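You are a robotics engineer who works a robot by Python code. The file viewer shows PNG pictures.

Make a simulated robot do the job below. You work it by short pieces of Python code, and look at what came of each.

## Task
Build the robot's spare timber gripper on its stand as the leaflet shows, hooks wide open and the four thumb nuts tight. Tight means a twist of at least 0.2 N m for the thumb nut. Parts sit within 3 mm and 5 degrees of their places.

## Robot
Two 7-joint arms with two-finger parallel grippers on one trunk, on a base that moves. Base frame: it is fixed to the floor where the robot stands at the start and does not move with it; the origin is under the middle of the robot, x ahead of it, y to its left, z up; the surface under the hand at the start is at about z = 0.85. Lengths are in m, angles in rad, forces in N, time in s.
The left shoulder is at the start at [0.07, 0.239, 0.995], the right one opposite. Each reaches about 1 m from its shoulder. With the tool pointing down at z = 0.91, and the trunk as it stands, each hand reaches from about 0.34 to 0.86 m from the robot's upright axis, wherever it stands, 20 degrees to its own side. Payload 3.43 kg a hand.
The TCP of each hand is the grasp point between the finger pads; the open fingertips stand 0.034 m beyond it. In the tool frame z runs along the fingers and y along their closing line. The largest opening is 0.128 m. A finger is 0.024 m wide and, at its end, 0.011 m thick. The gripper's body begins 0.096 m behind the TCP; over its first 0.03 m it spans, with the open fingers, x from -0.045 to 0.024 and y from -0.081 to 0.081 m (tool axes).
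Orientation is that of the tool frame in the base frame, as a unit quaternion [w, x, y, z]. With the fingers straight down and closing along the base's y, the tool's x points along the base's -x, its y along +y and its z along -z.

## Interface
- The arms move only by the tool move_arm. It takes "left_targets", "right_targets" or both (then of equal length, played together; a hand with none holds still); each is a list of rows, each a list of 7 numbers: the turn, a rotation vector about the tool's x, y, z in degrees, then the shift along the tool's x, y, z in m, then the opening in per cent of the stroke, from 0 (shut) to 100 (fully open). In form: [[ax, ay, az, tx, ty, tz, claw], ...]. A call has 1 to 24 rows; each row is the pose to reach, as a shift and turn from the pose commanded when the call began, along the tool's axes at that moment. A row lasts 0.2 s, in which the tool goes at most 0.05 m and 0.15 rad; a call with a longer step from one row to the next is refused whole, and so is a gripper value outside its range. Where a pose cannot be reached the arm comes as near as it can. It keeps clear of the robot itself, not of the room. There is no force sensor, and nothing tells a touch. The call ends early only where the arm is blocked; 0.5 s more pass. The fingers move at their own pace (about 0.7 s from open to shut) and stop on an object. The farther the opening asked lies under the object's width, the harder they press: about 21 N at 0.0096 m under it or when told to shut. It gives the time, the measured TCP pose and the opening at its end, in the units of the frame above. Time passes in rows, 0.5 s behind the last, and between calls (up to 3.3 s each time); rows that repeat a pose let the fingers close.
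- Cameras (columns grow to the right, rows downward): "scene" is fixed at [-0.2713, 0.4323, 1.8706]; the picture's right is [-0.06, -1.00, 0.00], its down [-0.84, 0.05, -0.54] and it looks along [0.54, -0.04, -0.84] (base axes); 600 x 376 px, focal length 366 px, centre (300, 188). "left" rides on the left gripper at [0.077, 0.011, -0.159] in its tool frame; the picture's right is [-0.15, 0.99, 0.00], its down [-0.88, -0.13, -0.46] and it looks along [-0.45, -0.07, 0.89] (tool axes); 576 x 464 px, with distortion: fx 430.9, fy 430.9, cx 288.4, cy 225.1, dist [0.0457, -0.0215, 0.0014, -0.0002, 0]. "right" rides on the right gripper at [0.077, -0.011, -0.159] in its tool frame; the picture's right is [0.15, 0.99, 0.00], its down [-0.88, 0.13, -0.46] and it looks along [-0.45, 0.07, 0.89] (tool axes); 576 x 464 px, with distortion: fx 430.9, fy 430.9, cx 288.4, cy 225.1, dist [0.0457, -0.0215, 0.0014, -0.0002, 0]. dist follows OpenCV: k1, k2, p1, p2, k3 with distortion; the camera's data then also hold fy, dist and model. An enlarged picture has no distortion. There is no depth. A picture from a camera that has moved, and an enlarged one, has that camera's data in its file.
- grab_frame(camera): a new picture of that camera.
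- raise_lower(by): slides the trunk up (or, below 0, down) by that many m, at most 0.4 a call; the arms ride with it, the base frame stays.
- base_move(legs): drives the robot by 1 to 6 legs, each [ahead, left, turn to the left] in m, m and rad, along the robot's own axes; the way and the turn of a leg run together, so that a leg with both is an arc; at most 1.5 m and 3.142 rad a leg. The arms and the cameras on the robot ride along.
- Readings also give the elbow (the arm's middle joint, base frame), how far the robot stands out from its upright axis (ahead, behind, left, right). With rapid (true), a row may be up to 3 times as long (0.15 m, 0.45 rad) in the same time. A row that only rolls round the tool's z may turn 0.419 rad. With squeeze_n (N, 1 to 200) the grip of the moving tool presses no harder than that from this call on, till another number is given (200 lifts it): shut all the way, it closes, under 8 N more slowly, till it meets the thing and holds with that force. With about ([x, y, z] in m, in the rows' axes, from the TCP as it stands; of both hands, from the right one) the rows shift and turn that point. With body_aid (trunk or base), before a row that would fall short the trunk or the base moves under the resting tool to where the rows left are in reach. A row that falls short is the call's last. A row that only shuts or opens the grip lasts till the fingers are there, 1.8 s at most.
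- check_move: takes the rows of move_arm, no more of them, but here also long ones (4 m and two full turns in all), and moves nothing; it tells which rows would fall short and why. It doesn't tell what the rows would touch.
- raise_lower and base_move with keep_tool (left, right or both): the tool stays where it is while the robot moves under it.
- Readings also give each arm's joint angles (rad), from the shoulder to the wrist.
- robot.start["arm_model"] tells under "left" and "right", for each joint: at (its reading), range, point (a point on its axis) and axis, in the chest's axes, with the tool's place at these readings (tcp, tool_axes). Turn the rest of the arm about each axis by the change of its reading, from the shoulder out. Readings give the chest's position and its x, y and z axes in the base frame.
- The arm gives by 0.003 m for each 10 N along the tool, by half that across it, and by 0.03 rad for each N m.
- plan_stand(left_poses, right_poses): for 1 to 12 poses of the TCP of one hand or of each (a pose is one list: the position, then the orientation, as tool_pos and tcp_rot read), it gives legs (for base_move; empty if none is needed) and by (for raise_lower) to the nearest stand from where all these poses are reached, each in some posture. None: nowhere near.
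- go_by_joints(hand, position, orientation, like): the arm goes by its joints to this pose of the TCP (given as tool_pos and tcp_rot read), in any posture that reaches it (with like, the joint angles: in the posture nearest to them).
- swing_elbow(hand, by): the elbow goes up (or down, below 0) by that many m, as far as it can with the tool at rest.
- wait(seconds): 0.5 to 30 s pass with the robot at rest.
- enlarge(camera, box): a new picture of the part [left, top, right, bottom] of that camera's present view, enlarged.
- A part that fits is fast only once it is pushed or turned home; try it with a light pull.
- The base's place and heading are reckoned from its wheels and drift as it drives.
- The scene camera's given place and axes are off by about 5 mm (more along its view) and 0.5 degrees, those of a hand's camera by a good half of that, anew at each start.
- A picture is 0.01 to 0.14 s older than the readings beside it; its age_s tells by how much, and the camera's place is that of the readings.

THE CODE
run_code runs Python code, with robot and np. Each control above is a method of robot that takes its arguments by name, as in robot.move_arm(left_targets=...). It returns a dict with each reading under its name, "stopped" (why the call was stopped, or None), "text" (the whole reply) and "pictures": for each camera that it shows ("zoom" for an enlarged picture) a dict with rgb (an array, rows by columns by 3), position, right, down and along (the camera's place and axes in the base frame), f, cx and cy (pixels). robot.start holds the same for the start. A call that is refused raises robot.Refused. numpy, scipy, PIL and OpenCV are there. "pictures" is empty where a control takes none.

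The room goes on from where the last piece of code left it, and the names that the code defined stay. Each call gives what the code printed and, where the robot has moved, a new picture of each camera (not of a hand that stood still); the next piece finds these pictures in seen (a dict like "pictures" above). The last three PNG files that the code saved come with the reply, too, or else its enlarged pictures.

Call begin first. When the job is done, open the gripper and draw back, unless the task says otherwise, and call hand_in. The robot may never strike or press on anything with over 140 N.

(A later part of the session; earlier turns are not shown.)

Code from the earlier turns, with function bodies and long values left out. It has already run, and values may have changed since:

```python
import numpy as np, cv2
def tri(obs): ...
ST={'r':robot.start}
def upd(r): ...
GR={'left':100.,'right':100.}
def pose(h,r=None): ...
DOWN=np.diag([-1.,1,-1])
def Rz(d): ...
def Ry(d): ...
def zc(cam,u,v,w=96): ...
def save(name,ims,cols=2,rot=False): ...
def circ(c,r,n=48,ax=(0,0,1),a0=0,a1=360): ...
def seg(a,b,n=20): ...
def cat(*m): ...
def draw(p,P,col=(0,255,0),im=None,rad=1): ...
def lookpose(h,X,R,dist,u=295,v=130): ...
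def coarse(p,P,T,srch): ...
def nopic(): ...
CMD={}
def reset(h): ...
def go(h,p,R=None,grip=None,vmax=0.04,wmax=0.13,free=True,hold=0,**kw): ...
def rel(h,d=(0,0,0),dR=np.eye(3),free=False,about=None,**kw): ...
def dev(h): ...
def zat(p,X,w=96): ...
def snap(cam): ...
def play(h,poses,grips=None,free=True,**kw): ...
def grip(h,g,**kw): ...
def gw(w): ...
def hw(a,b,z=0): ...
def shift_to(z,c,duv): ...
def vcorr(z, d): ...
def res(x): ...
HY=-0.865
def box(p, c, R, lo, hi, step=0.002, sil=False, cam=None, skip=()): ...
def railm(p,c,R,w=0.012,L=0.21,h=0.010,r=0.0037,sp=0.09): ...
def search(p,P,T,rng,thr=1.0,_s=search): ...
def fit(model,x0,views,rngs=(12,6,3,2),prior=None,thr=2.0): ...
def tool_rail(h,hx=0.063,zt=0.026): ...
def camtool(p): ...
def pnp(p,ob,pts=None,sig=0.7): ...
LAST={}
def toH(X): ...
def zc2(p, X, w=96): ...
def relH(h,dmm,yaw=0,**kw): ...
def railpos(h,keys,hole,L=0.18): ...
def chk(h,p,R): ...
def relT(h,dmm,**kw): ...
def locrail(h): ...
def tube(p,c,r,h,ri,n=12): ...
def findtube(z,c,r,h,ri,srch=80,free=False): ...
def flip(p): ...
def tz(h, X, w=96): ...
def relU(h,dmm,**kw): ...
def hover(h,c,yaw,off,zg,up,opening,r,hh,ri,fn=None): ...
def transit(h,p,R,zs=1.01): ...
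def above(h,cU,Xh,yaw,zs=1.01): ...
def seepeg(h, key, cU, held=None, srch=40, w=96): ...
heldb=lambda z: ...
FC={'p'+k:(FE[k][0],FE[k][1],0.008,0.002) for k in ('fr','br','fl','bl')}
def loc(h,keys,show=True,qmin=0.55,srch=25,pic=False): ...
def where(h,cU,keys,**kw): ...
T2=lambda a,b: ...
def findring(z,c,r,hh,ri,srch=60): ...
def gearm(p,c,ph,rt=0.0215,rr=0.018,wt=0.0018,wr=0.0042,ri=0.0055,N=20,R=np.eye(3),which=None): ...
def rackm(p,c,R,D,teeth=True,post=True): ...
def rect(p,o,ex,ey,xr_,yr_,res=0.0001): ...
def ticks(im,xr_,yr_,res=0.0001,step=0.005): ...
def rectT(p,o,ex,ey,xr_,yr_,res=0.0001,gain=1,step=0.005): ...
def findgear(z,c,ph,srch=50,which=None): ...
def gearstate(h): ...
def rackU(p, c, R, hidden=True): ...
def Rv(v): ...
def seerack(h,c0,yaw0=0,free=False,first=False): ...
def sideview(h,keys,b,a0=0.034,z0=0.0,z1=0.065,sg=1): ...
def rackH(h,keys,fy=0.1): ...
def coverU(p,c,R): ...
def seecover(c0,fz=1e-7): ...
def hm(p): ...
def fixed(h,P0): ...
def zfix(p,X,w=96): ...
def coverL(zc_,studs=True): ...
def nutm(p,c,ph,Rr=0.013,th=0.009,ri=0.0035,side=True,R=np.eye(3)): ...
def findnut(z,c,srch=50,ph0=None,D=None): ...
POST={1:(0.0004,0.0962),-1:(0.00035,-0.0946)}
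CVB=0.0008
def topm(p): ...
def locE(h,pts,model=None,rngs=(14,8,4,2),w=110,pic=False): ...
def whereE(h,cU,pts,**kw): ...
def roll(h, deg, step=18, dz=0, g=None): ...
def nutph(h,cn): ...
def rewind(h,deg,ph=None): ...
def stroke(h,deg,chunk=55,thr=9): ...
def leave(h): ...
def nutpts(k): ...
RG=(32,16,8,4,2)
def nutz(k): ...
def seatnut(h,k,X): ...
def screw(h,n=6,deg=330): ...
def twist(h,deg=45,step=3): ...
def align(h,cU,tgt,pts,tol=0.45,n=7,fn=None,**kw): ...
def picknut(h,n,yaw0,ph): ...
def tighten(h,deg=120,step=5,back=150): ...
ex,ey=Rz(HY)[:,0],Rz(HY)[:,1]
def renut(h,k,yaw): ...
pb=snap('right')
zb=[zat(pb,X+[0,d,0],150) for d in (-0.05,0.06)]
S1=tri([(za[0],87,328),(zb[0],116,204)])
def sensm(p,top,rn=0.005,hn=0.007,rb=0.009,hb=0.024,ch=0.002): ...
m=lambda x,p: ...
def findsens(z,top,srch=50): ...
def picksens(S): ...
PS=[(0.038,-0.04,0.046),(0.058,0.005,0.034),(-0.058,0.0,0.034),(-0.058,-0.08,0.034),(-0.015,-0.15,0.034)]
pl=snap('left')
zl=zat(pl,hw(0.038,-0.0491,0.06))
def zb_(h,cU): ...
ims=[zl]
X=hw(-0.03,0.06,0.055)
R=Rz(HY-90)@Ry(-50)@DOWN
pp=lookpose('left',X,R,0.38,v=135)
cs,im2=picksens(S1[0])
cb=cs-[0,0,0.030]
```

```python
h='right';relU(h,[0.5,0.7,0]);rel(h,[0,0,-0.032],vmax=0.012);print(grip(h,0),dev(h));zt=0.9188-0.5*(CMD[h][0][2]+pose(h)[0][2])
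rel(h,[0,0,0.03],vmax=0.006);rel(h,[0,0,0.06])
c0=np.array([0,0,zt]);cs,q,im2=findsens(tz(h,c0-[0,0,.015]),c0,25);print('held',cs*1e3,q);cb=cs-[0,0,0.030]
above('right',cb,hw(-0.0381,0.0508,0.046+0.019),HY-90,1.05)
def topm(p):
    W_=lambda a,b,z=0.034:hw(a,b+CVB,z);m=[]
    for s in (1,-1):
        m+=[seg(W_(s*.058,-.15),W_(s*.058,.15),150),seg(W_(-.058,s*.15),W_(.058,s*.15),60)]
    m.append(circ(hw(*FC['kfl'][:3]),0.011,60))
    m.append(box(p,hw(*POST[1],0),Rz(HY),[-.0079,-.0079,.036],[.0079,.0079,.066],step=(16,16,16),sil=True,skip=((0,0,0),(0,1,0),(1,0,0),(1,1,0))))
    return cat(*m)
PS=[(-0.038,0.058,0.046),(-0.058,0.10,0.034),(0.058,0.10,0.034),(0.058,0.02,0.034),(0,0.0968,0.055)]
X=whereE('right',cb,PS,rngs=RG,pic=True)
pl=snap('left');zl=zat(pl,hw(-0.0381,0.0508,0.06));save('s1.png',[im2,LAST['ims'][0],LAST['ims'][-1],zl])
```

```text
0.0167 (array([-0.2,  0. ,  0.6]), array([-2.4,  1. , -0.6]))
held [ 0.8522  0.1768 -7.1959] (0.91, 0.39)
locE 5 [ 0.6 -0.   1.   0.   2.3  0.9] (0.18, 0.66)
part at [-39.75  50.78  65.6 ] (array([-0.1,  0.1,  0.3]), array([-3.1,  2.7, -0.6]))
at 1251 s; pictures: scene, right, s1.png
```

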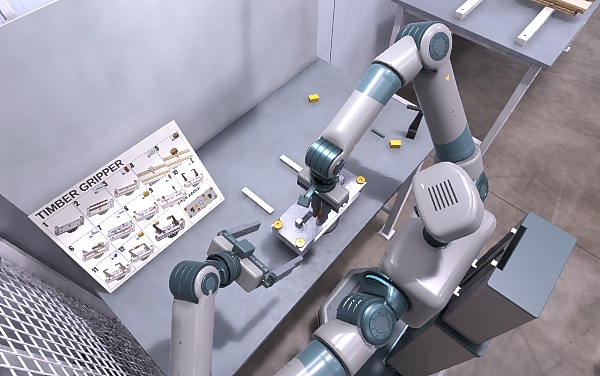

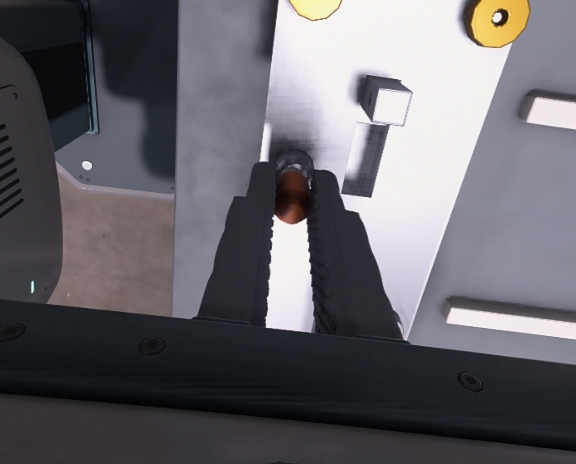

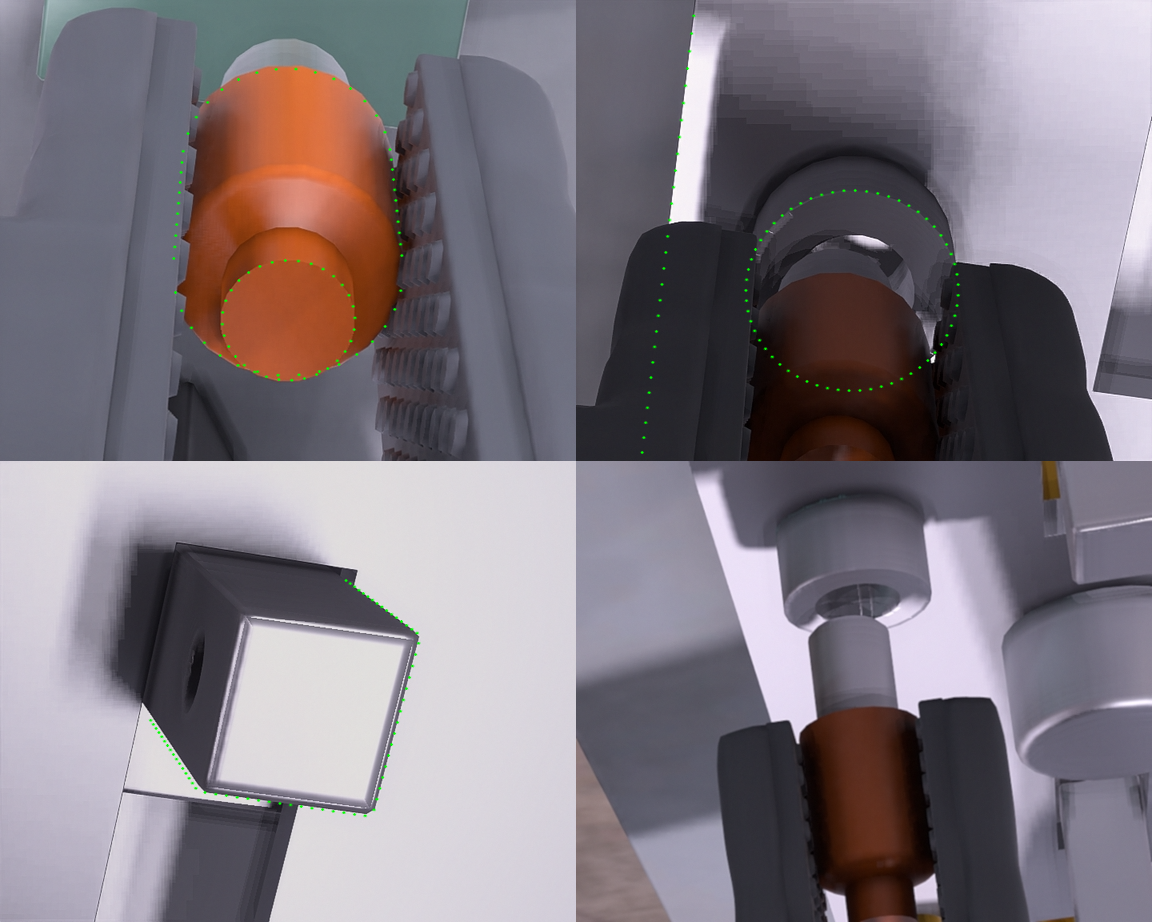

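```python
X=align('right',cb,(-0.0381,0.0508),PS,rngs=RG,tol=0.45)
relH('right',[0,0,-9],vmax=0.002);print(zb_('right',cb));assert zb_('right',cb)[0][2]<58.5
for d in (-7,-3,-2,-2.5,3.7,1.5,1.0,-4.5,2):
    relH('right',[0,0,d],vmax=0.002);print(zb_('right',cb))
print(findsens(tz('right',cs-[0,0,.015]),cs,25)[:2])
zl=zat(pl,hw(-0.0381,0.0508,0.06));save('s1.png',[zl])
```

```text
locE 5 [ 0.6 -0.   1.   0.1  2.3  0.9] (0.17, 0.67)
part at [-39.75  50.77  65.6 ] (array([-0.1,  0.1,  0.3]), array([-3.1,  2.7, -0.6]))
locE 5 [ 1.1 -0.7  0.4 -1.5  1.3 -0.3] (0.16, 0.68)
part at [-38.16  50.14  66.04] (array([-1.1,  0.1, -0.2]), array([-2.3,  0.9, -0.6]))
locE 5 [-0.   0.9  0.6  0.2  0.2 -1.9] (0.17, 0.68)
part at [-37.79  50.96  65.39] (array([ 0.2, -0.7, -0.7]), array([-1.2,  3.5, -0.6]))
(array([-36.4,  51. ,  55.5]), np.float64(56.0))
(array([-37.2,  52. ,  48.9]), np.float64(49.0))
(array([-36.3,  51.3,  45. ]), np.float64(46.0))
(array([-37.8,  50.8,  45. ]), np.float64(44.0))
(array([-38. ,  50.4,  45.1]), np.float64(41.5))
(array([-38. ,  50.5,  45.1]), np.float64(45.2))
(array([-38. ,  50.5,  45.1]), np.float64(46.7))
(array([-38. ,  50.5,  45.1]), np.float64(47.7))
(array([-38. ,  50.5,  45.1]), np.float64(43.2))
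(array([-38. ,  50.5,  45.1]), np.float64(45.2))
(array([ 0.0009,  0.0002, -0.0072]), (0.74, 0.52))
at 1261 s; pictures: scene, right, s1.png
```

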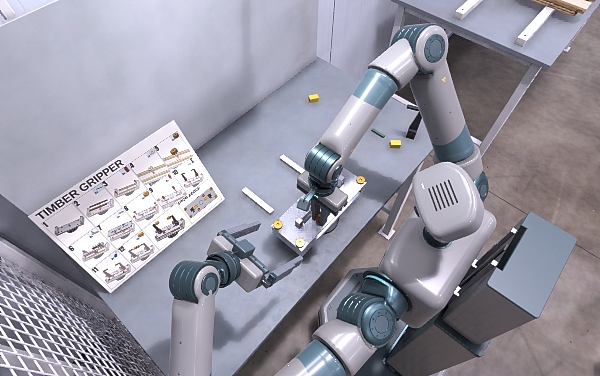

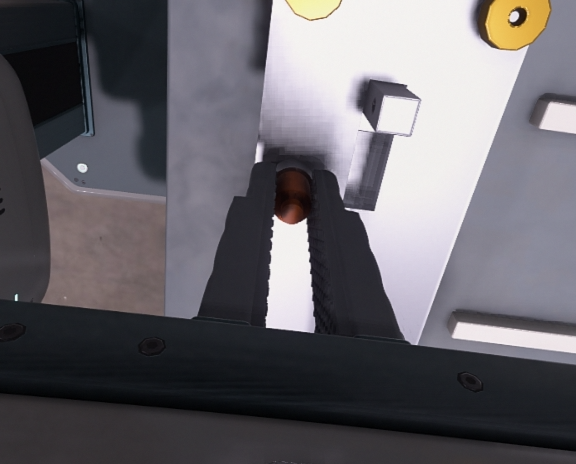

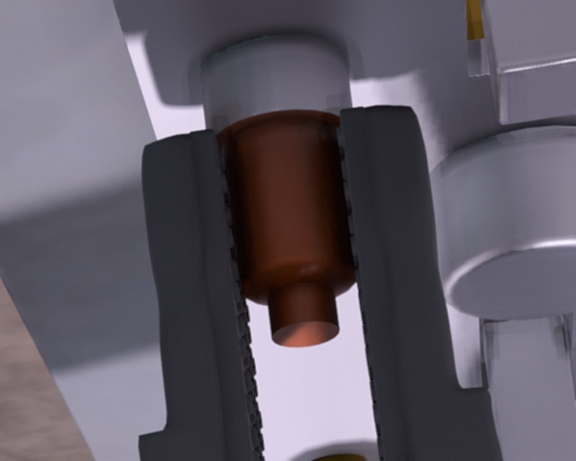

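```python
grip('right',gw(0.032));relH('right',[0,0,80],vmax=0.02)
X=np.array([0.405,-0.432,0.91]);R=Rz(-75)@Ry(-40)@DOWN;pp=lookpose('right',X,R,0.34,v=135);print(pp,pp+R@[0,0,0.034]);assert pp[2]>1.03
go('right',[0.45,-0.15,1.09],Rz(-80)@DOWN,grip=100);chk('right',pp,R);go('right',pp,R);pa=snap('right');za=zat(pa,X+[0,0,0.015],230);za2=zat(pa,[0.395,-0.436,0.87],96)
X=np.array([0.40,-0.434,0.92]);R=Rz(12)@Ry(-8)@DOWN;pp=lookpose('right',X,R,0.33,v=135);print(pp);assert pp[2]>1.05
go('right',pp+[0,0.05,0.03],Rz(-30)@DOWN);go('right',pp,R);pb=snap('right');zb=zat(pb,X+[0.01,0,0.03],200)
save('s1.png',[cv2.resize(np.clip(za['rgb']*1.6,0,255).astype(np.uint8),None,fx=2,fy=2,interpolation=cv2.INTER_CUBIC)]);save('s2.png',[np.clip(z['rgb']*1.6,0,255).astype(np.uint8) for z in (za2,zb)])
```

```text
[ 0.3682 -0.3209  1.0326] [ 0.3739 -0.342   1.0065]
right hand would fall short: row 2 (row 2: joint 4 at its end (1 is at the shoulder); short by 0.017 m and 0.052 rad; the last pose is in reach with the trunk moved by -0.05 m; with body_aid the robot looks for a place from which the rows are in reach)
NOTE ['right hand out of reach, approached as far as the arm can: row 6 (row 6: joint 4 at its end (1 is at the shoulder); short by 0.017 m and 0.052 rad)']
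dev [ 6.7 13.2  3.7] [55.5 10.6 -1.7]
Traceback (most recent call last):
  File "code137", line 4, in <module>
    go('right',[0.45,-0.15,1.09],Rz(-80)@DOWN,grip=100);chk('right',pp,R);go('right',pp,R);pa=snap('right');za=zat(pa,X+[0,0,0.015],230);za2=zat(pa,[0.395,-0.436,0.87],96)
                                                                          ~~^^^^^^^^^^^^^^
  File "code18", line 29, in go
    return play(h,P,None if grip is None else [grip]*len(P),free,**kw)
  File "code20", line 14, in play
    print('dev',a,b);reset(h);raise Stop(str(r['stopped']))
                              ^^^^^^^^^^^^^^^^^^^^^^^^^^^^^
Stop: None
at 1266 s; pictures: scene, right
```

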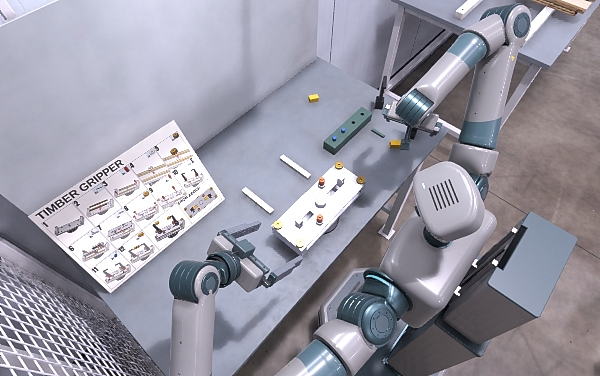

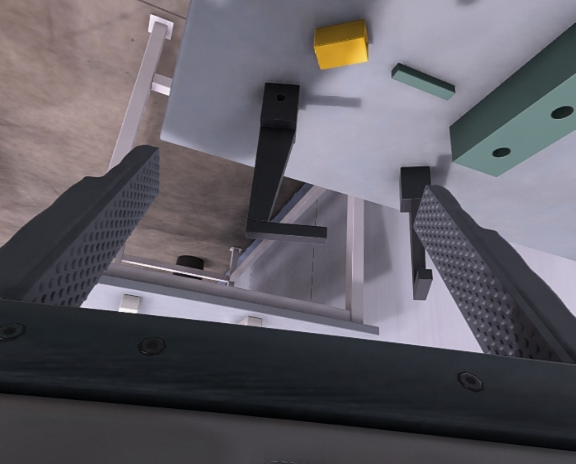

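```python
X=np.array([0.405,-0.432,0.91]);pa=snap('right');za=zat(pa,X+[0,0,0.015],230);za2=zat(pa,[0.395,-0.436,0.87],96);za3=zat(pa,[0.415,-0.43,0.975],110)
X=np.array([0.40,-0.434,0.92]);R=Rz(12)@Ry(5)@DOWN;pp=lookpose('right',X,R,0.33,v=170);print(pp);assert pp[2]>1.05
go('right',[0.42,-0.36,1.09],Rz(-40)@DOWN);go('right',pp,R);pb=snap('right');zb=zat(pb,X+[0.01,0,0.03],200)
save('s1.png',[np.clip(z['rgb']*1.8,0,255).astype(np.uint8) for z in (za,za2,za3,zb)])
```

```text
[ 0.3831 -0.4477  1.0738]
NOTE ['right hand out of reach, approached as far as the arm can: row 6 (row 6: joint 1, 6 at its end (1 is at the shoulder); short by 0.011 m and 0.105 rad)']
dev [14.5 33.3  6.6] [  -5.7  -28.2 -328.2]
Traceback (most recent call last):
  File "code138", line 4, in <module>
    go('right',[0.42,-0.36,1.09],Rz(-40)@DOWN);go('right',pp,R);pb=snap('right');zb=zat(pb,X+[0.01,0,0.03],200)
                                               ~~^^^^^^^^^^^^^^
  File "code18", line 29, in go
    return play(h,P,None if grip is None else [grip]*len(P),free,**kw)
  File "code20", line 14, in play
    print('dev',a,b);reset(h);raise Stop(str(r['stopped']))
                              ^^^^^^^^^^^^^^^^^^^^^^^^^^^^^
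Stop: None
at 1271 s; pictures: scene, right, 2767_zoom.png, 2768_zoom.png, 2769_zoom.png
```

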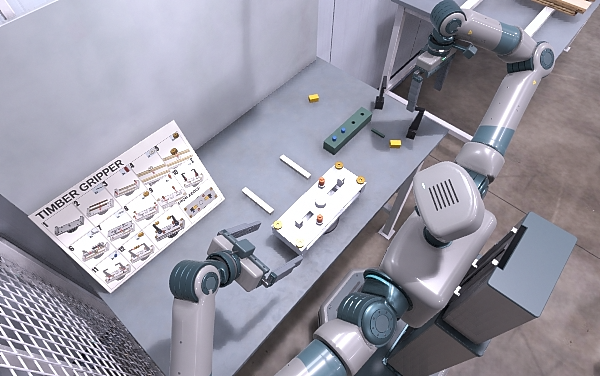

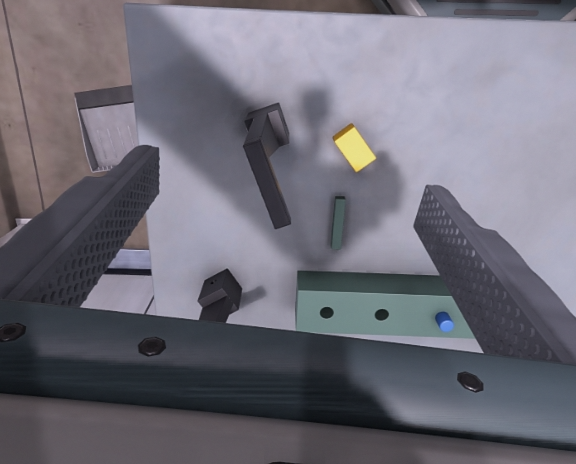

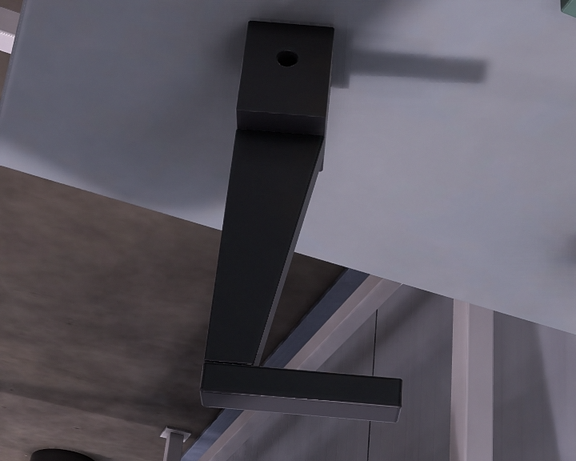

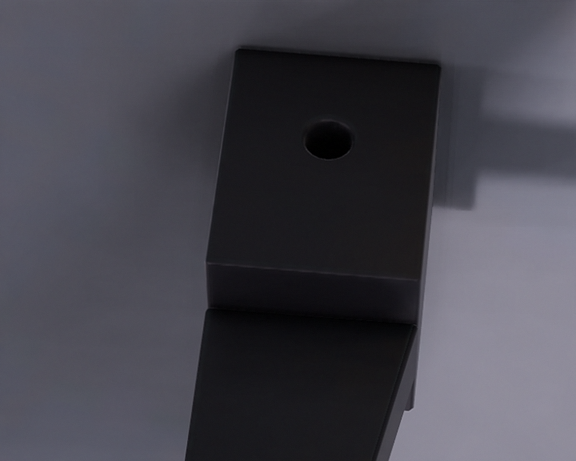

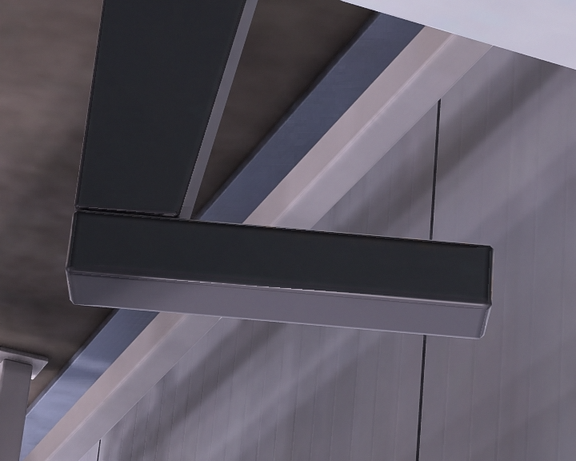

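```python
pb=snap('right');zb=zc('right',268,165,170)
G=lambda z,k=1.8:np.clip(z['rgb']*k,0,255).astype(np.uint8)
save('s1.png',[cv2.resize(G(zb),None,fx=2,fy=2,interpolation=cv2.INTER_CUBIC)])
def trunk(by):
    r=upd(robot.raise_lower(by=by))
    for h in ('left','right'): reset(h)
    print(r['trunk travel left (down, up)'],r['chest position'])
trunk(0.12)
```

```text
[-0.593, 0.347] [0.0518, 0.0554, 1.1124]
at 1273 s; pictures: scene, right, left, s1.png
```

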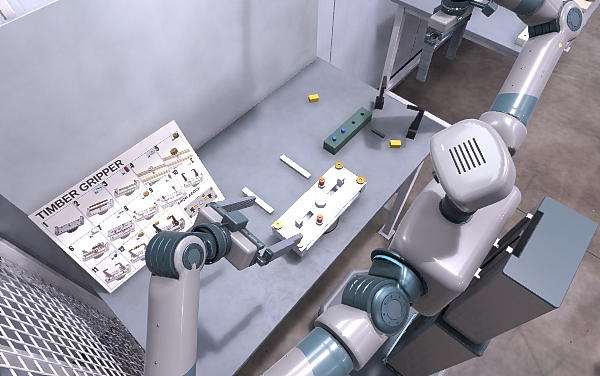

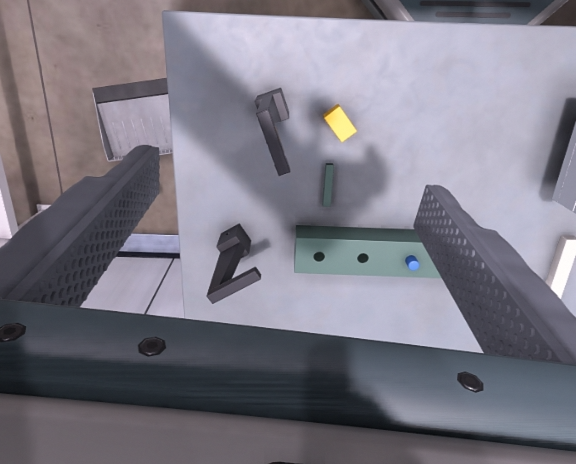

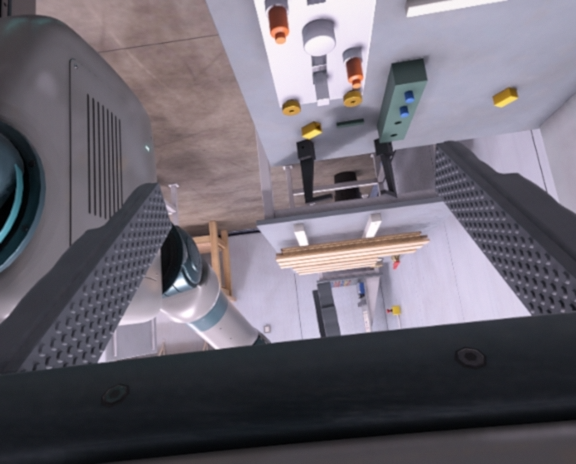

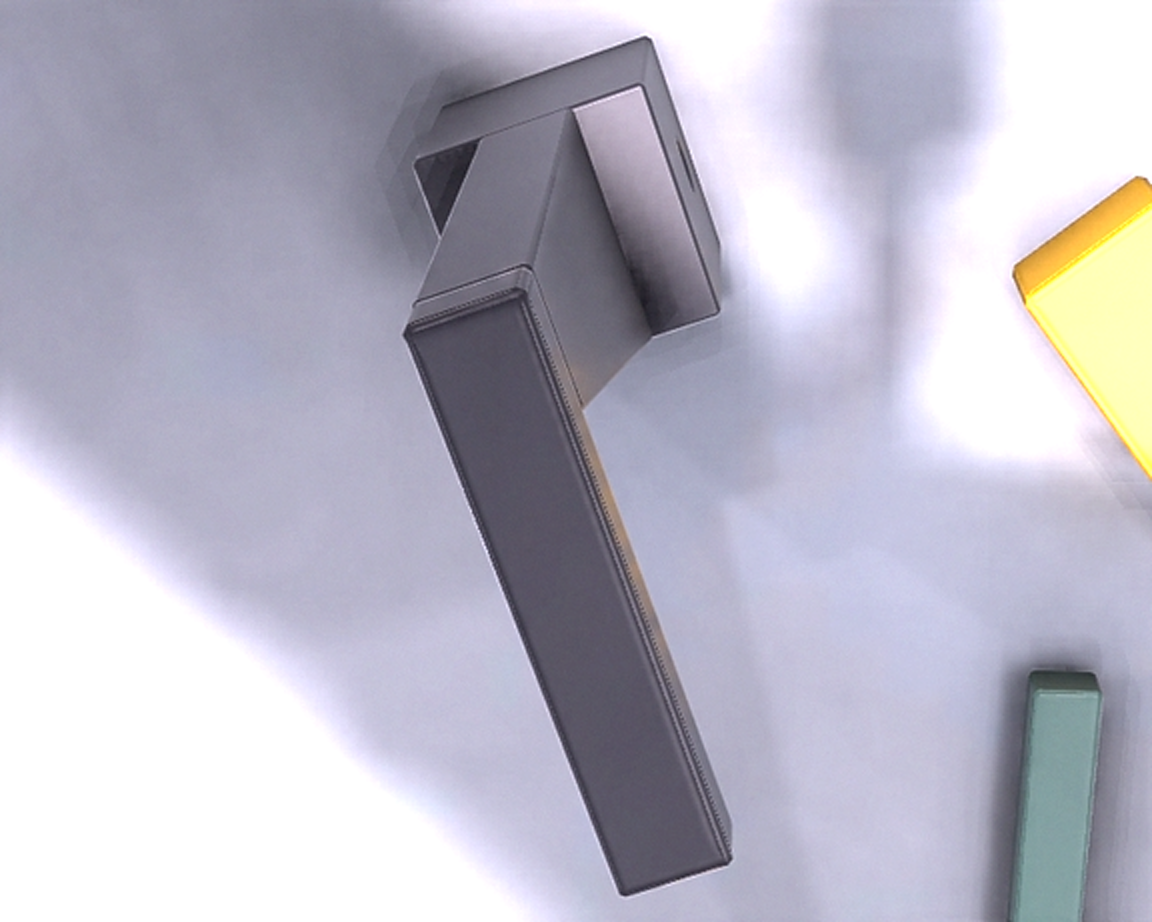

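```python
for k,(z,a,b) in dict(bot_heel=(za2,(236,47),(650,37)),bot_in=(za2,(441,65),(720,250)),top_heel=(za2,(206,263),(642,85)),top_in=(za2,(419,279),(719,314)),bar_heel=(za3,(66,269),(526,289)),bar_tip=(za3,(492,304),(732,861)),bar_heel2=(za3,(71,304),(405,335)),bar_tip2=(za3,(485,338),(622,896)),bar_low=(za3,(73,211),(530,266))).items():
    X_,e=tri([(z,*a),(zb,b[0]/2,b[1]/2)]);print(k,X_*1e3,np.round(e,1))
def hookm(p,c,R,D,hole=True):
    sx,sy,sh,t,top,bt,tip,cw,hz=D;W_=lambda *v:np.array(c)+R@np.array(v)
    m=[box(p,c,R,[-sx,-sy,0],[sx,sy,sh],step=(12,12,14),sil=True),box(p,c,R,[-sx,-t,top-bt],[tip,t,top],step=(24,6,6),sil=True)]
    return cat(*m)
nopic()
```

```text
bot_heel [ 380.9708 -425.8132  849.4482] [0.2 0.1]
bot_in [ 408.9457 -415.8719  849.4867] [0.4 0.2]
top_heel [ 381.0651 -425.9226  889.1261] [0.5 0.3]
top_in [ 408.6824 -416.0181  888.731 ] [0.9 0.5]
bar_heel [ 383.8791 -433.9268  987.4206] [0.8 0.6]
bar_tip [ 440.0044 -413.9498  986.802 ] [3.4 2.4]
bar_heel2 [ 388.0573 -444.8491  987.5399] [0.7 0.6]
bar_tip2 [ 444.0219 -424.6157  986.9455] [3.8 2.8]
bar_low [ 383.7802 -434.1133  978.2138] [0.6 0.4]
at 1273 s; pictures: none, as the robot has not moved
```

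```python
HD=(0.0148,0.0148,0.0396,0.0059,0.138,0.010,0.045,0.015,0.018)
def hookU(p,c,R):
    sx,sy,sh,t,top,bt,tip,cw,hz=HD;W_=lambda *v:np.array(c)+R@np.array(v)
    return cat(seg(W_(-sx,-sy,0),W_(-sx,sy,0),24),seg(W_(-sx,-sy,0),W_(-sx,-sy,sh),12),seg(W_(-sx,sy,0),W_(-sx,sy,sh),12),seg(W_(-sx,-sy,sh),W_(0,-sy,sh),8),seg(W_(-sx,sy,sh),W_(0,sy,sh),8),seg(W_(0.0,-t,top),W_(tip,-t,top),14),seg(W_(0.0,t,top),W_(tip,t,top),14),seg(W_(tip,-t,top),W_(tip,t,top),8),seg(W_(-sx,-t,top),W_(-sx,t,top),8))
def seehook(h,c0,first=True,tilt=1e-4):
    c=np.array(c0,float);zs=[tz(h,c+[-0.012,0,0.015]),tz(h,c+[0.012,0,0.138],200)]
    if first:
        P,T=hookU(zs[0],c,np.eye(3));d,s=coarse(zs[0],P[:64],T[:64],50);c=shift_to(zs[0],c,d)
    m=lambda x,p:hookU(p,x[:3],Rv(x[3:]))
    x,q=fit(m,list(c)+[0,0,0],zs,rngs=(12,8,5,3,2),prior=[1,1,1e-7,tilt,tilt,10],thr=1.0);print('hook',np.round(x[:3]*1e3,2),np.round(x[3:],2),q)
    ims=[]
    for z in zs: ims.append(draw(z,m(x,z)[0],im=G(z)))
    return x,q,ims
HA=np.array([0.400,-0.435,0.8497]);ya=19.6;R=Rz(ya)@DOWN;g=HA+Rz(ya)@[-0.003,0,0.118]
go('left',[0.52,0.36,1.15],Rz(-90)@DOWN)
chk('right',g+[0,0,0.065],R);go('right',g+[0,0,0.10],R,grip=gw(0.03));go('right',g+[0,0,0.065],R);print(ST['r']['right_joint angles'])
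x,q,ims=seehook('right',[0.003,0,-0.183]);save('s1.png',ims)
```

```text
every row is in reach
[2.529, 1.534, -1.974, 2.379, -1.134, 1.916, -2.564]
hook [   2.41   -0.63 -183.  ] [-0.   -0.    0.76] (0.35, 0.8)
at 1278 s; pictures: scene, right, left, s1.png
```

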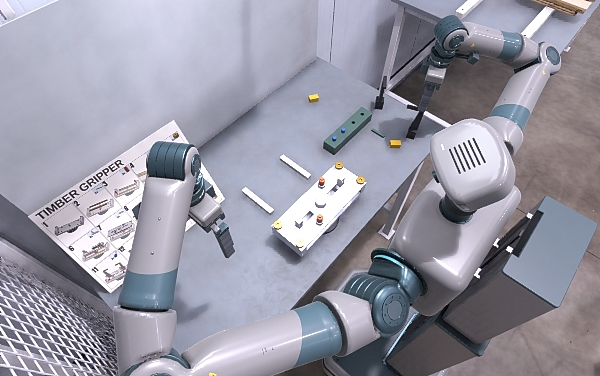

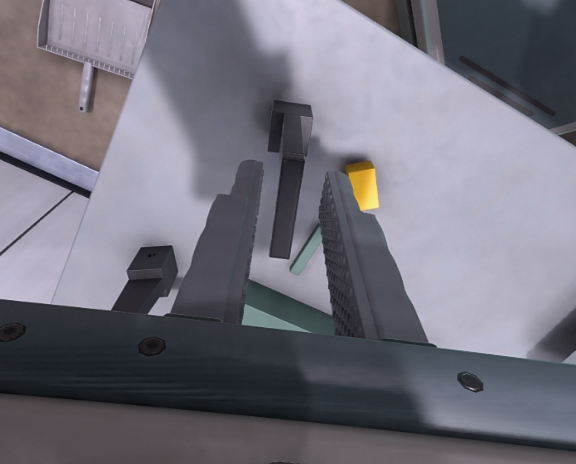

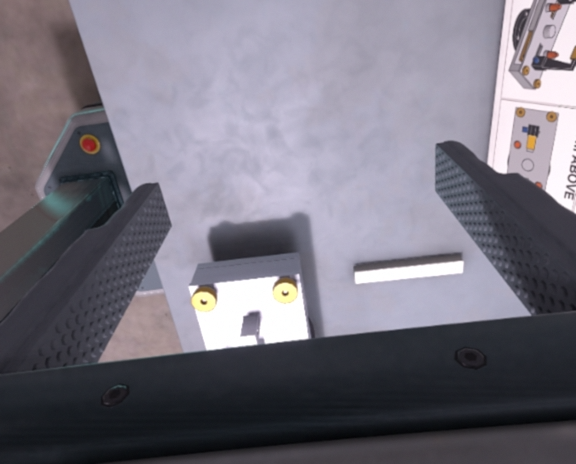

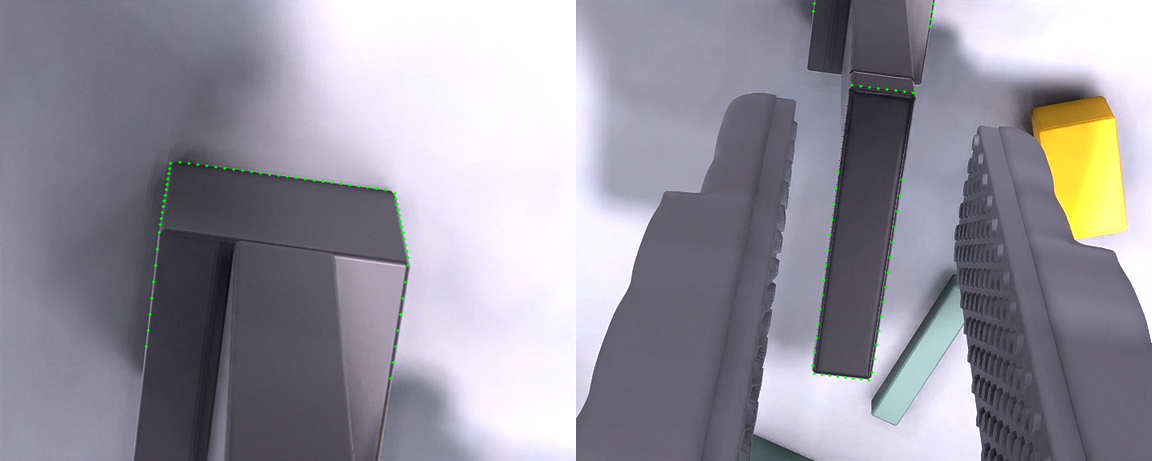

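```python
relU('right',[-0.6,-0.6,0]);rel('right',[0,0,-0.065],Rz(0.7),vmax=0.015);print(dev('right'));print(grip('right',0),dev('right'))
zt=0.8497-0.5*(CMD['right'][0][2]+pose('right')[0][2])
x,q,ims=seehook('right',[0.003,0,zt])
rel('right',[0,0,0.03],vmax=0.01)
x,q,ims=seehook('right',x[:3],False,5);ch=x[:3].copy();save('s1.png',ims)
```

```text
(array([ 0.4,  1.5, -0.5]), array([3.3, 2.7, 2.8]))
0.0116 (array([ 0.1,  1.4, -0.6]), array([5.7, 4.2, 2.8]))
hook [   3.28   -0.2  -117.98] [-0.   -0.    0.09] (0.35, 0.7)
hook [   3.28    0.02 -117.98] [ 0.04  0.22 -0.02] (0.3, 0.81)
at 1281 s; pictures: scene, right, s1.png
```

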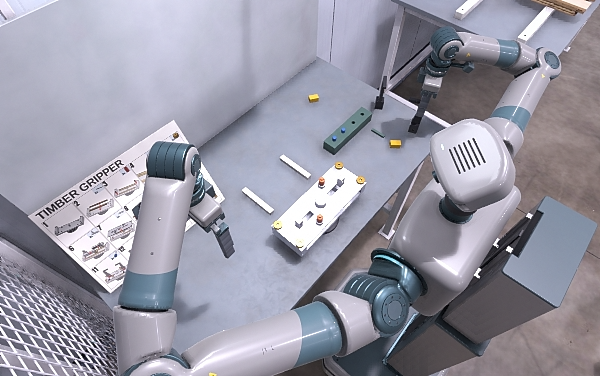

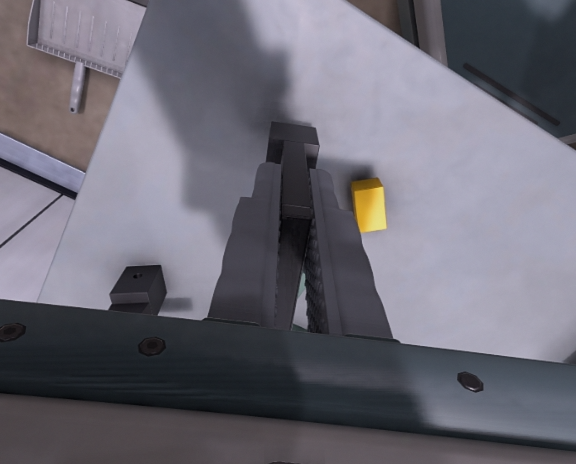

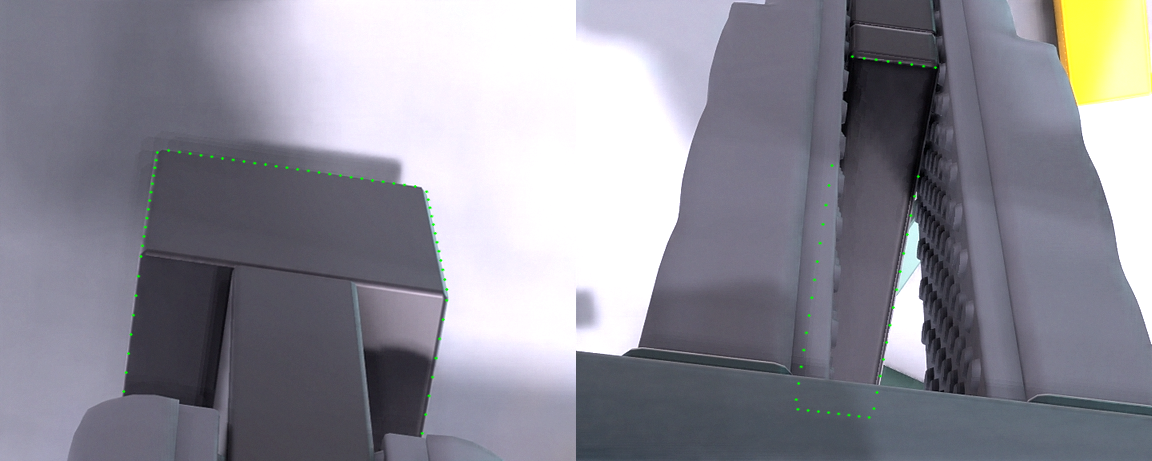

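```python
cb=ch.copy()
rel('right',[0,0,0.12]);go('right',[0.46,-0.25,1.13],Rz(-40)@DOWN)
above('right',cb,hw(0,0.068,0.085),HY-90,1.13)
def topm(p):
    W_=lambda a,b,z=0.034:hw(a,b+CVB,z);m=[]
    for s in (1,-1):
        m+=[seg(W_(s*.058,-.15),W_(s*.058,.15),150),seg(W_(-.058,s*.15),W_(.058,s*.15),60)]
    return cat(*m)
PH=lambda s:[(-0.058,s*0.105,0.034),(0.058,s*0.105,0.034),(0,s*0.15,0.034),(-0.058,s*0.01,0.034),(0.058,s*0.03,0.034)]
X=whereE('right',cb,PH(1),rngs=RG,pic=True);p=LAST['p']
z=zc2(p,hw(0,0.096,0.06));save('s1.png',[rectT(z,hw(0,0,0.066),ey,ex,(0.08,0.112),(-0.016,0.016)),LAST['ims'][2]])
```

```text
locE 5 [ 0.9 -0.5 -0.5 -2.9 -0.2 -0.2] (0.08, 0.94)
part at [-0.67 68.38 85.8 ] (array([-0. ,  0.8,  0.1]), array([ 2.1, -0.9,  1. ]))
at 1289 s; pictures: scene, right, s1.png
```

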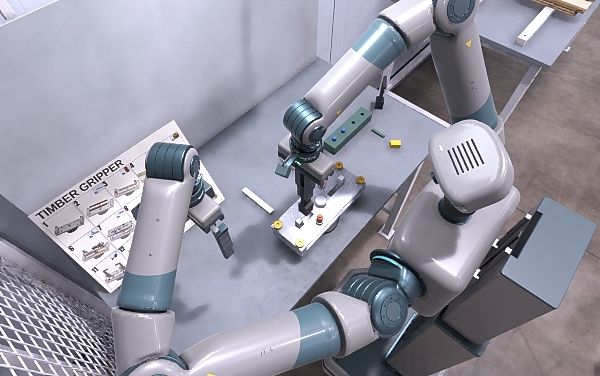

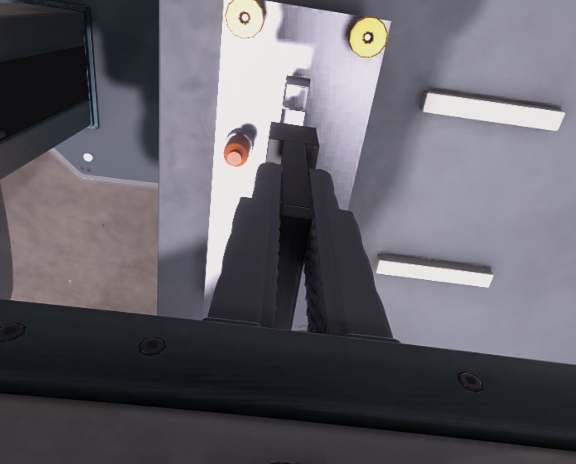

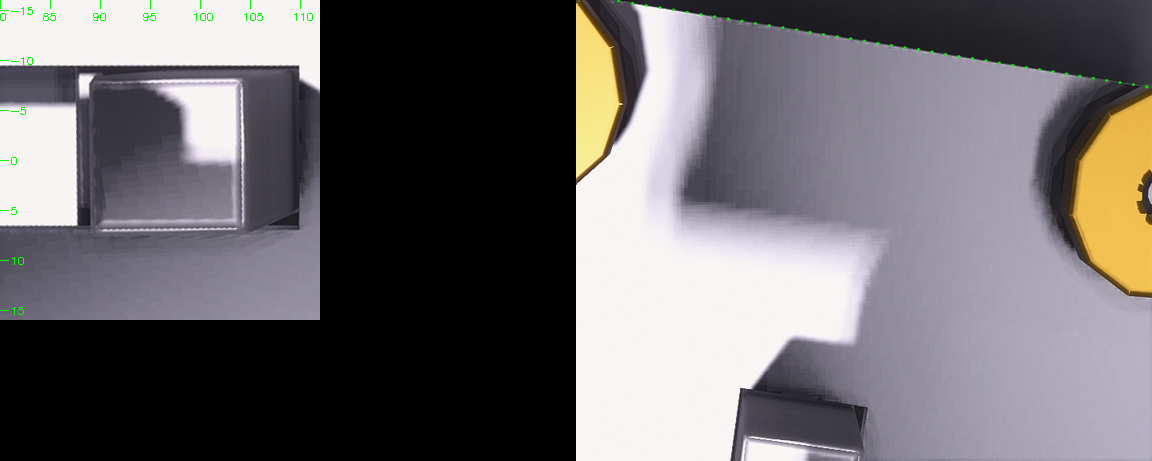

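```python
import inspect
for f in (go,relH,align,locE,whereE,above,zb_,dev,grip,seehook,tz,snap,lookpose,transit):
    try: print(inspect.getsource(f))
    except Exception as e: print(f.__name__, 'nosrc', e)
print(CMD['right'][0], GR, cb, POST)
```

```text
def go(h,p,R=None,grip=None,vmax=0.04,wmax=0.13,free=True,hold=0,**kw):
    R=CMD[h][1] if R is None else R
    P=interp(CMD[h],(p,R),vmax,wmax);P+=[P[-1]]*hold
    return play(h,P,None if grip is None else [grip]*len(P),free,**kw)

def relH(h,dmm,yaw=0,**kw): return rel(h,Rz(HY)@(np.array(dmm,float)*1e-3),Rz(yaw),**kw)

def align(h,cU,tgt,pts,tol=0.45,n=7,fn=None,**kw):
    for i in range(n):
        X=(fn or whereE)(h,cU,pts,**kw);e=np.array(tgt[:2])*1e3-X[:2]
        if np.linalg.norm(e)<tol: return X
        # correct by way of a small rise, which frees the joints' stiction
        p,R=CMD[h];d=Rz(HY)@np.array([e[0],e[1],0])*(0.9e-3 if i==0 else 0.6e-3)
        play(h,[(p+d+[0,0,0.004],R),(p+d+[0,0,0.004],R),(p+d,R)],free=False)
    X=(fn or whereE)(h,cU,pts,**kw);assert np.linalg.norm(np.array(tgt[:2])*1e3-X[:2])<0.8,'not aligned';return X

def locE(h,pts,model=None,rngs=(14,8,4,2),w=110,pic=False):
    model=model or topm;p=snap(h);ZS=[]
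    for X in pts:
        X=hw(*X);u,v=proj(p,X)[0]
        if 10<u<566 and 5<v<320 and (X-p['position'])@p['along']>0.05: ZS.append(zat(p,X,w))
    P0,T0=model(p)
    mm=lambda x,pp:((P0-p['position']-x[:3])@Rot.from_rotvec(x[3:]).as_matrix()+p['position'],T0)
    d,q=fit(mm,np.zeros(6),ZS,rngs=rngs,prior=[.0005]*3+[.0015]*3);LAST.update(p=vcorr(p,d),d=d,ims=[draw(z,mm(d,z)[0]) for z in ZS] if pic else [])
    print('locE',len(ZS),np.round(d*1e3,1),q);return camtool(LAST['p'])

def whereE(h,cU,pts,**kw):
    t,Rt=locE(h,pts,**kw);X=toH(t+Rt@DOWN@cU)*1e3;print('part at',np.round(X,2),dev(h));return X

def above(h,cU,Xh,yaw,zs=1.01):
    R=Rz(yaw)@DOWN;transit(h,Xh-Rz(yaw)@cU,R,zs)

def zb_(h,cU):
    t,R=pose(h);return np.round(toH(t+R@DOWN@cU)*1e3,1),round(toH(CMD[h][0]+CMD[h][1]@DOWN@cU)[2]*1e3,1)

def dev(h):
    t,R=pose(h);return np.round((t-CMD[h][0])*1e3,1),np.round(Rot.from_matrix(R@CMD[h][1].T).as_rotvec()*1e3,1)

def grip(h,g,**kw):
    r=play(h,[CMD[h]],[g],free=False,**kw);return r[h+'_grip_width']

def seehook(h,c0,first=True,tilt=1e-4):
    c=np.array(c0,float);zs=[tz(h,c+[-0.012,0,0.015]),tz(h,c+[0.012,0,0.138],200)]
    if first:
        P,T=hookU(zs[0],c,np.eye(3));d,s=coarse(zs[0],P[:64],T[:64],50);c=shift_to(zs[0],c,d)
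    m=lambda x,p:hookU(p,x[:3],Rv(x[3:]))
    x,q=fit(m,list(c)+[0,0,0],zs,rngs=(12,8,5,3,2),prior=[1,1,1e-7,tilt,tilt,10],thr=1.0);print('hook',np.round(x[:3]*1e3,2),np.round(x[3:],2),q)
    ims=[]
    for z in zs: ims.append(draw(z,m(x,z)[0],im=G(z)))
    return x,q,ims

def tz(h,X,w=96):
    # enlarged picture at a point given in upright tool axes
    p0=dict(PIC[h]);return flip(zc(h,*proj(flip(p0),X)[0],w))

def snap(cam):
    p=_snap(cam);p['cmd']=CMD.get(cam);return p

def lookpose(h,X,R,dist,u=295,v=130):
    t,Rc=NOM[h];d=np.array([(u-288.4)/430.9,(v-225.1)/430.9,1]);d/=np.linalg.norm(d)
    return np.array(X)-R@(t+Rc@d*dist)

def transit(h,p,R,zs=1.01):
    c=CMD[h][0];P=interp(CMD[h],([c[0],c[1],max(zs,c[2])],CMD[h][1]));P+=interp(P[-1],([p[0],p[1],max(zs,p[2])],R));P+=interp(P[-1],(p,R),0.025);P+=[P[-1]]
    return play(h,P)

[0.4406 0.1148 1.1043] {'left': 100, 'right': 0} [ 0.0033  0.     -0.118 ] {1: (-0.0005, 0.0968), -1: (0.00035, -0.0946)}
at 1289 s; pictures: none, as the robot has not moved
```

```python
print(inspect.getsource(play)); print(PH(1), RG)
print(zb_('right',cb))
relH('right',[0,28.3,0]); relH('right',[0,0,-14],vmax=0.01,hold=1)
print(zb_('right',cb))
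X=whereE('right',cb,PH(1),rngs=RG,pic=True)
save('a',LAST['ims'],4)
```

```text
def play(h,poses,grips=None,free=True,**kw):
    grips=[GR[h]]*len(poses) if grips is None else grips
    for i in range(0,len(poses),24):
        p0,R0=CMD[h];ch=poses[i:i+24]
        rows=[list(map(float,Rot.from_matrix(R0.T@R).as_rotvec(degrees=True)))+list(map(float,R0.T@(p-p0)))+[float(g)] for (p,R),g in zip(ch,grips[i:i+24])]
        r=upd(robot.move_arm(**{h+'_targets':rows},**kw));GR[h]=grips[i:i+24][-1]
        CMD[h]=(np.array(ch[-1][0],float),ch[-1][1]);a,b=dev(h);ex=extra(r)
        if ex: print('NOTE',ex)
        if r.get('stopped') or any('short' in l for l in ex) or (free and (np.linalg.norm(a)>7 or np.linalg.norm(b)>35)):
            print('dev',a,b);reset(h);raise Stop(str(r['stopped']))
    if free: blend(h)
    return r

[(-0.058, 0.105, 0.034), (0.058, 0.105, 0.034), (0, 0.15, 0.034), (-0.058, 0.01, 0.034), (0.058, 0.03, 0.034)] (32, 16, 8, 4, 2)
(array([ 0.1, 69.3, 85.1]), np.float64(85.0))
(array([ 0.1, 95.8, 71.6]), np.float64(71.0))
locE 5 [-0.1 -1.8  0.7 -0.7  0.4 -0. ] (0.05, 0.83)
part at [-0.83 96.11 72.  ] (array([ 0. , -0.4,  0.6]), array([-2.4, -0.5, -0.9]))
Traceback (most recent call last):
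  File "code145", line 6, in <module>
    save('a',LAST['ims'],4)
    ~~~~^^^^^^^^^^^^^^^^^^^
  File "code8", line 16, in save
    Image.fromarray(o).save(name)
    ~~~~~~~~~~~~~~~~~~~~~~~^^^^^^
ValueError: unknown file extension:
at 1290 s; pictures: scene, right, 2809_zoom.png, 2810_zoom.png, 2811_zoom.png
```

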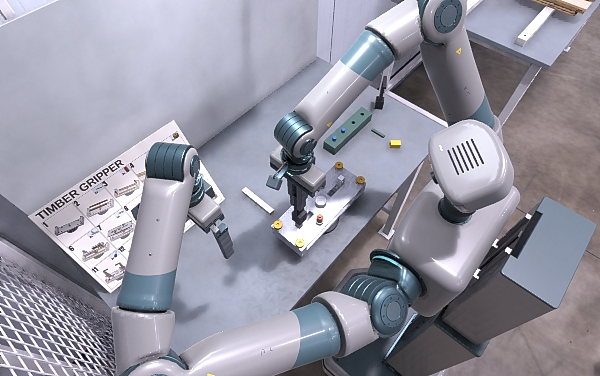

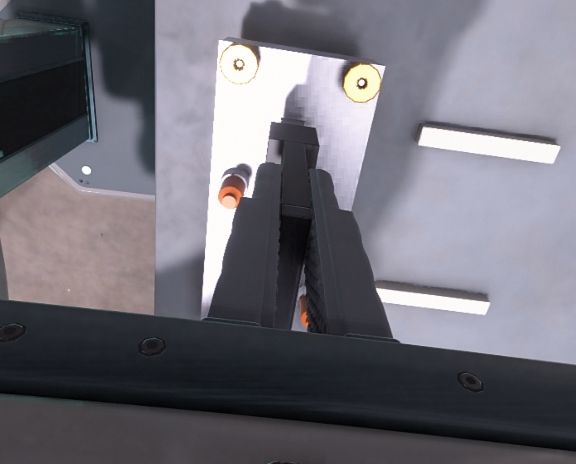

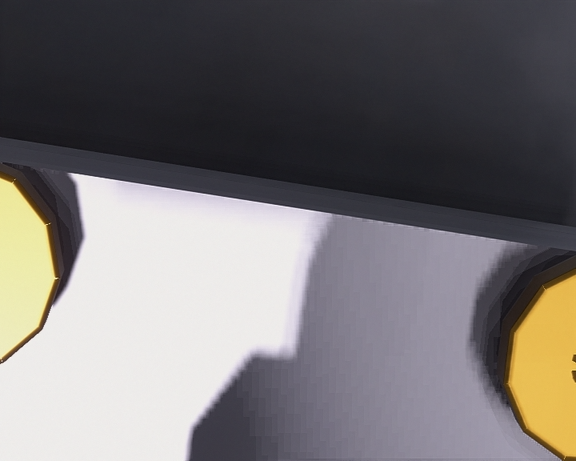

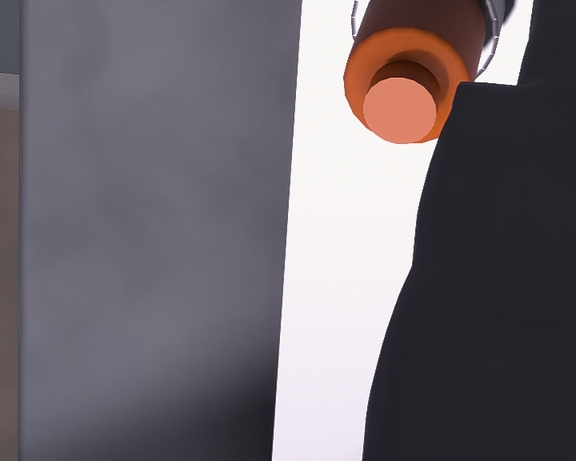

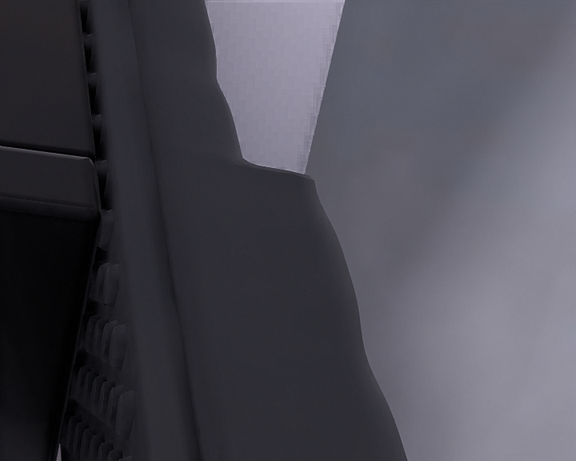

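```python
relH('right',[0,0,-2],vmax=0.01)
X=align('right',cb,POST[1],PH(1),rngs=RG)
R=Rz(HY-90)@Ry(-50)@DOWN
Xp=hw(-0.0005,0.0968,0.06)
pl=lookpose('left',Xp,R,0.38,v=135);print(pl, pose('left')[0])
go('left',pl,R)
p=snap('left');z=zat(p,Xp,110)
save('a.png',[G(z)],1)
```

```text
locE 5 [ 0.1  0.6  0.7  0.3 -0.4 -0.8] (0.05, 0.84)
part at [-0.71 96.66 70.61] (array([-0.2,  0.1,  0.1]), array([-0.5,  0.2, -0.9]))
[0.4407 0.3137 1.0773] [0.5195 0.3624 1.1492]
at 1294 s; pictures: scene, left, a.png
```

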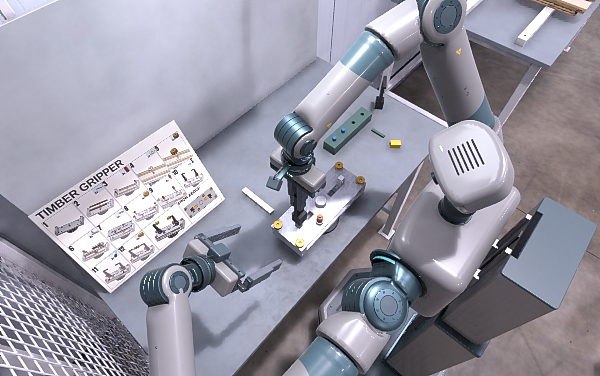

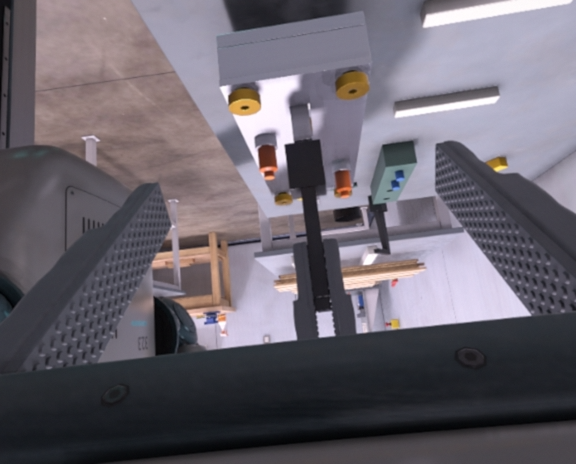

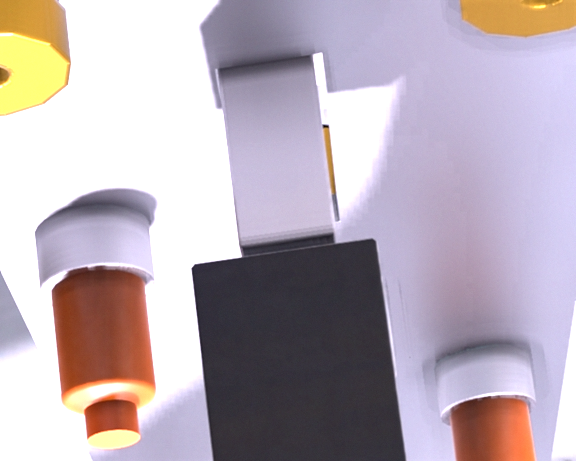

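```python
for i in range(5):
    relH('right',[0,0,-2],vmax=0.01,free=False)
    print(zb_('right',cb),dev('right'))
    if dev('right')[0][2]>2.2: break
p=snap('left');z=zat(p,Xp,110)
save('a.png',[G(z)],1)
```

```text
(array([ 0.1, 96. , 67. ]), np.float64(67.0)) (array([ 0.1, -0.5, -0. ]), array([-0.5,  0.2, -0.9]))
(array([ 0.1, 97.4, 66.3]), np.float64(65.0)) (array([-0. ,  0.6,  1.3]), array([ 2.1, -0.9, -0.9]))
(array([ 0.1, 97.7, 64.2]), np.float64(63.0)) (array([-0.2,  0.6,  1.2]), array([ 4.7, -2. ,  1. ]))
(array([-0.3, 99. , 60.8]), np.float64(61.0)) (array([-0.1,  2.1, -0.2]), array([3.2, 1.7, 3.6]))
(array([-0.4, 96.5, 60. ]), np.float64(59.0)) (array([ 0. , -0.6,  1. ]), array([4.3, 4.3, 3.6]))
at 1298 s; pictures: scene, right, a.png
```

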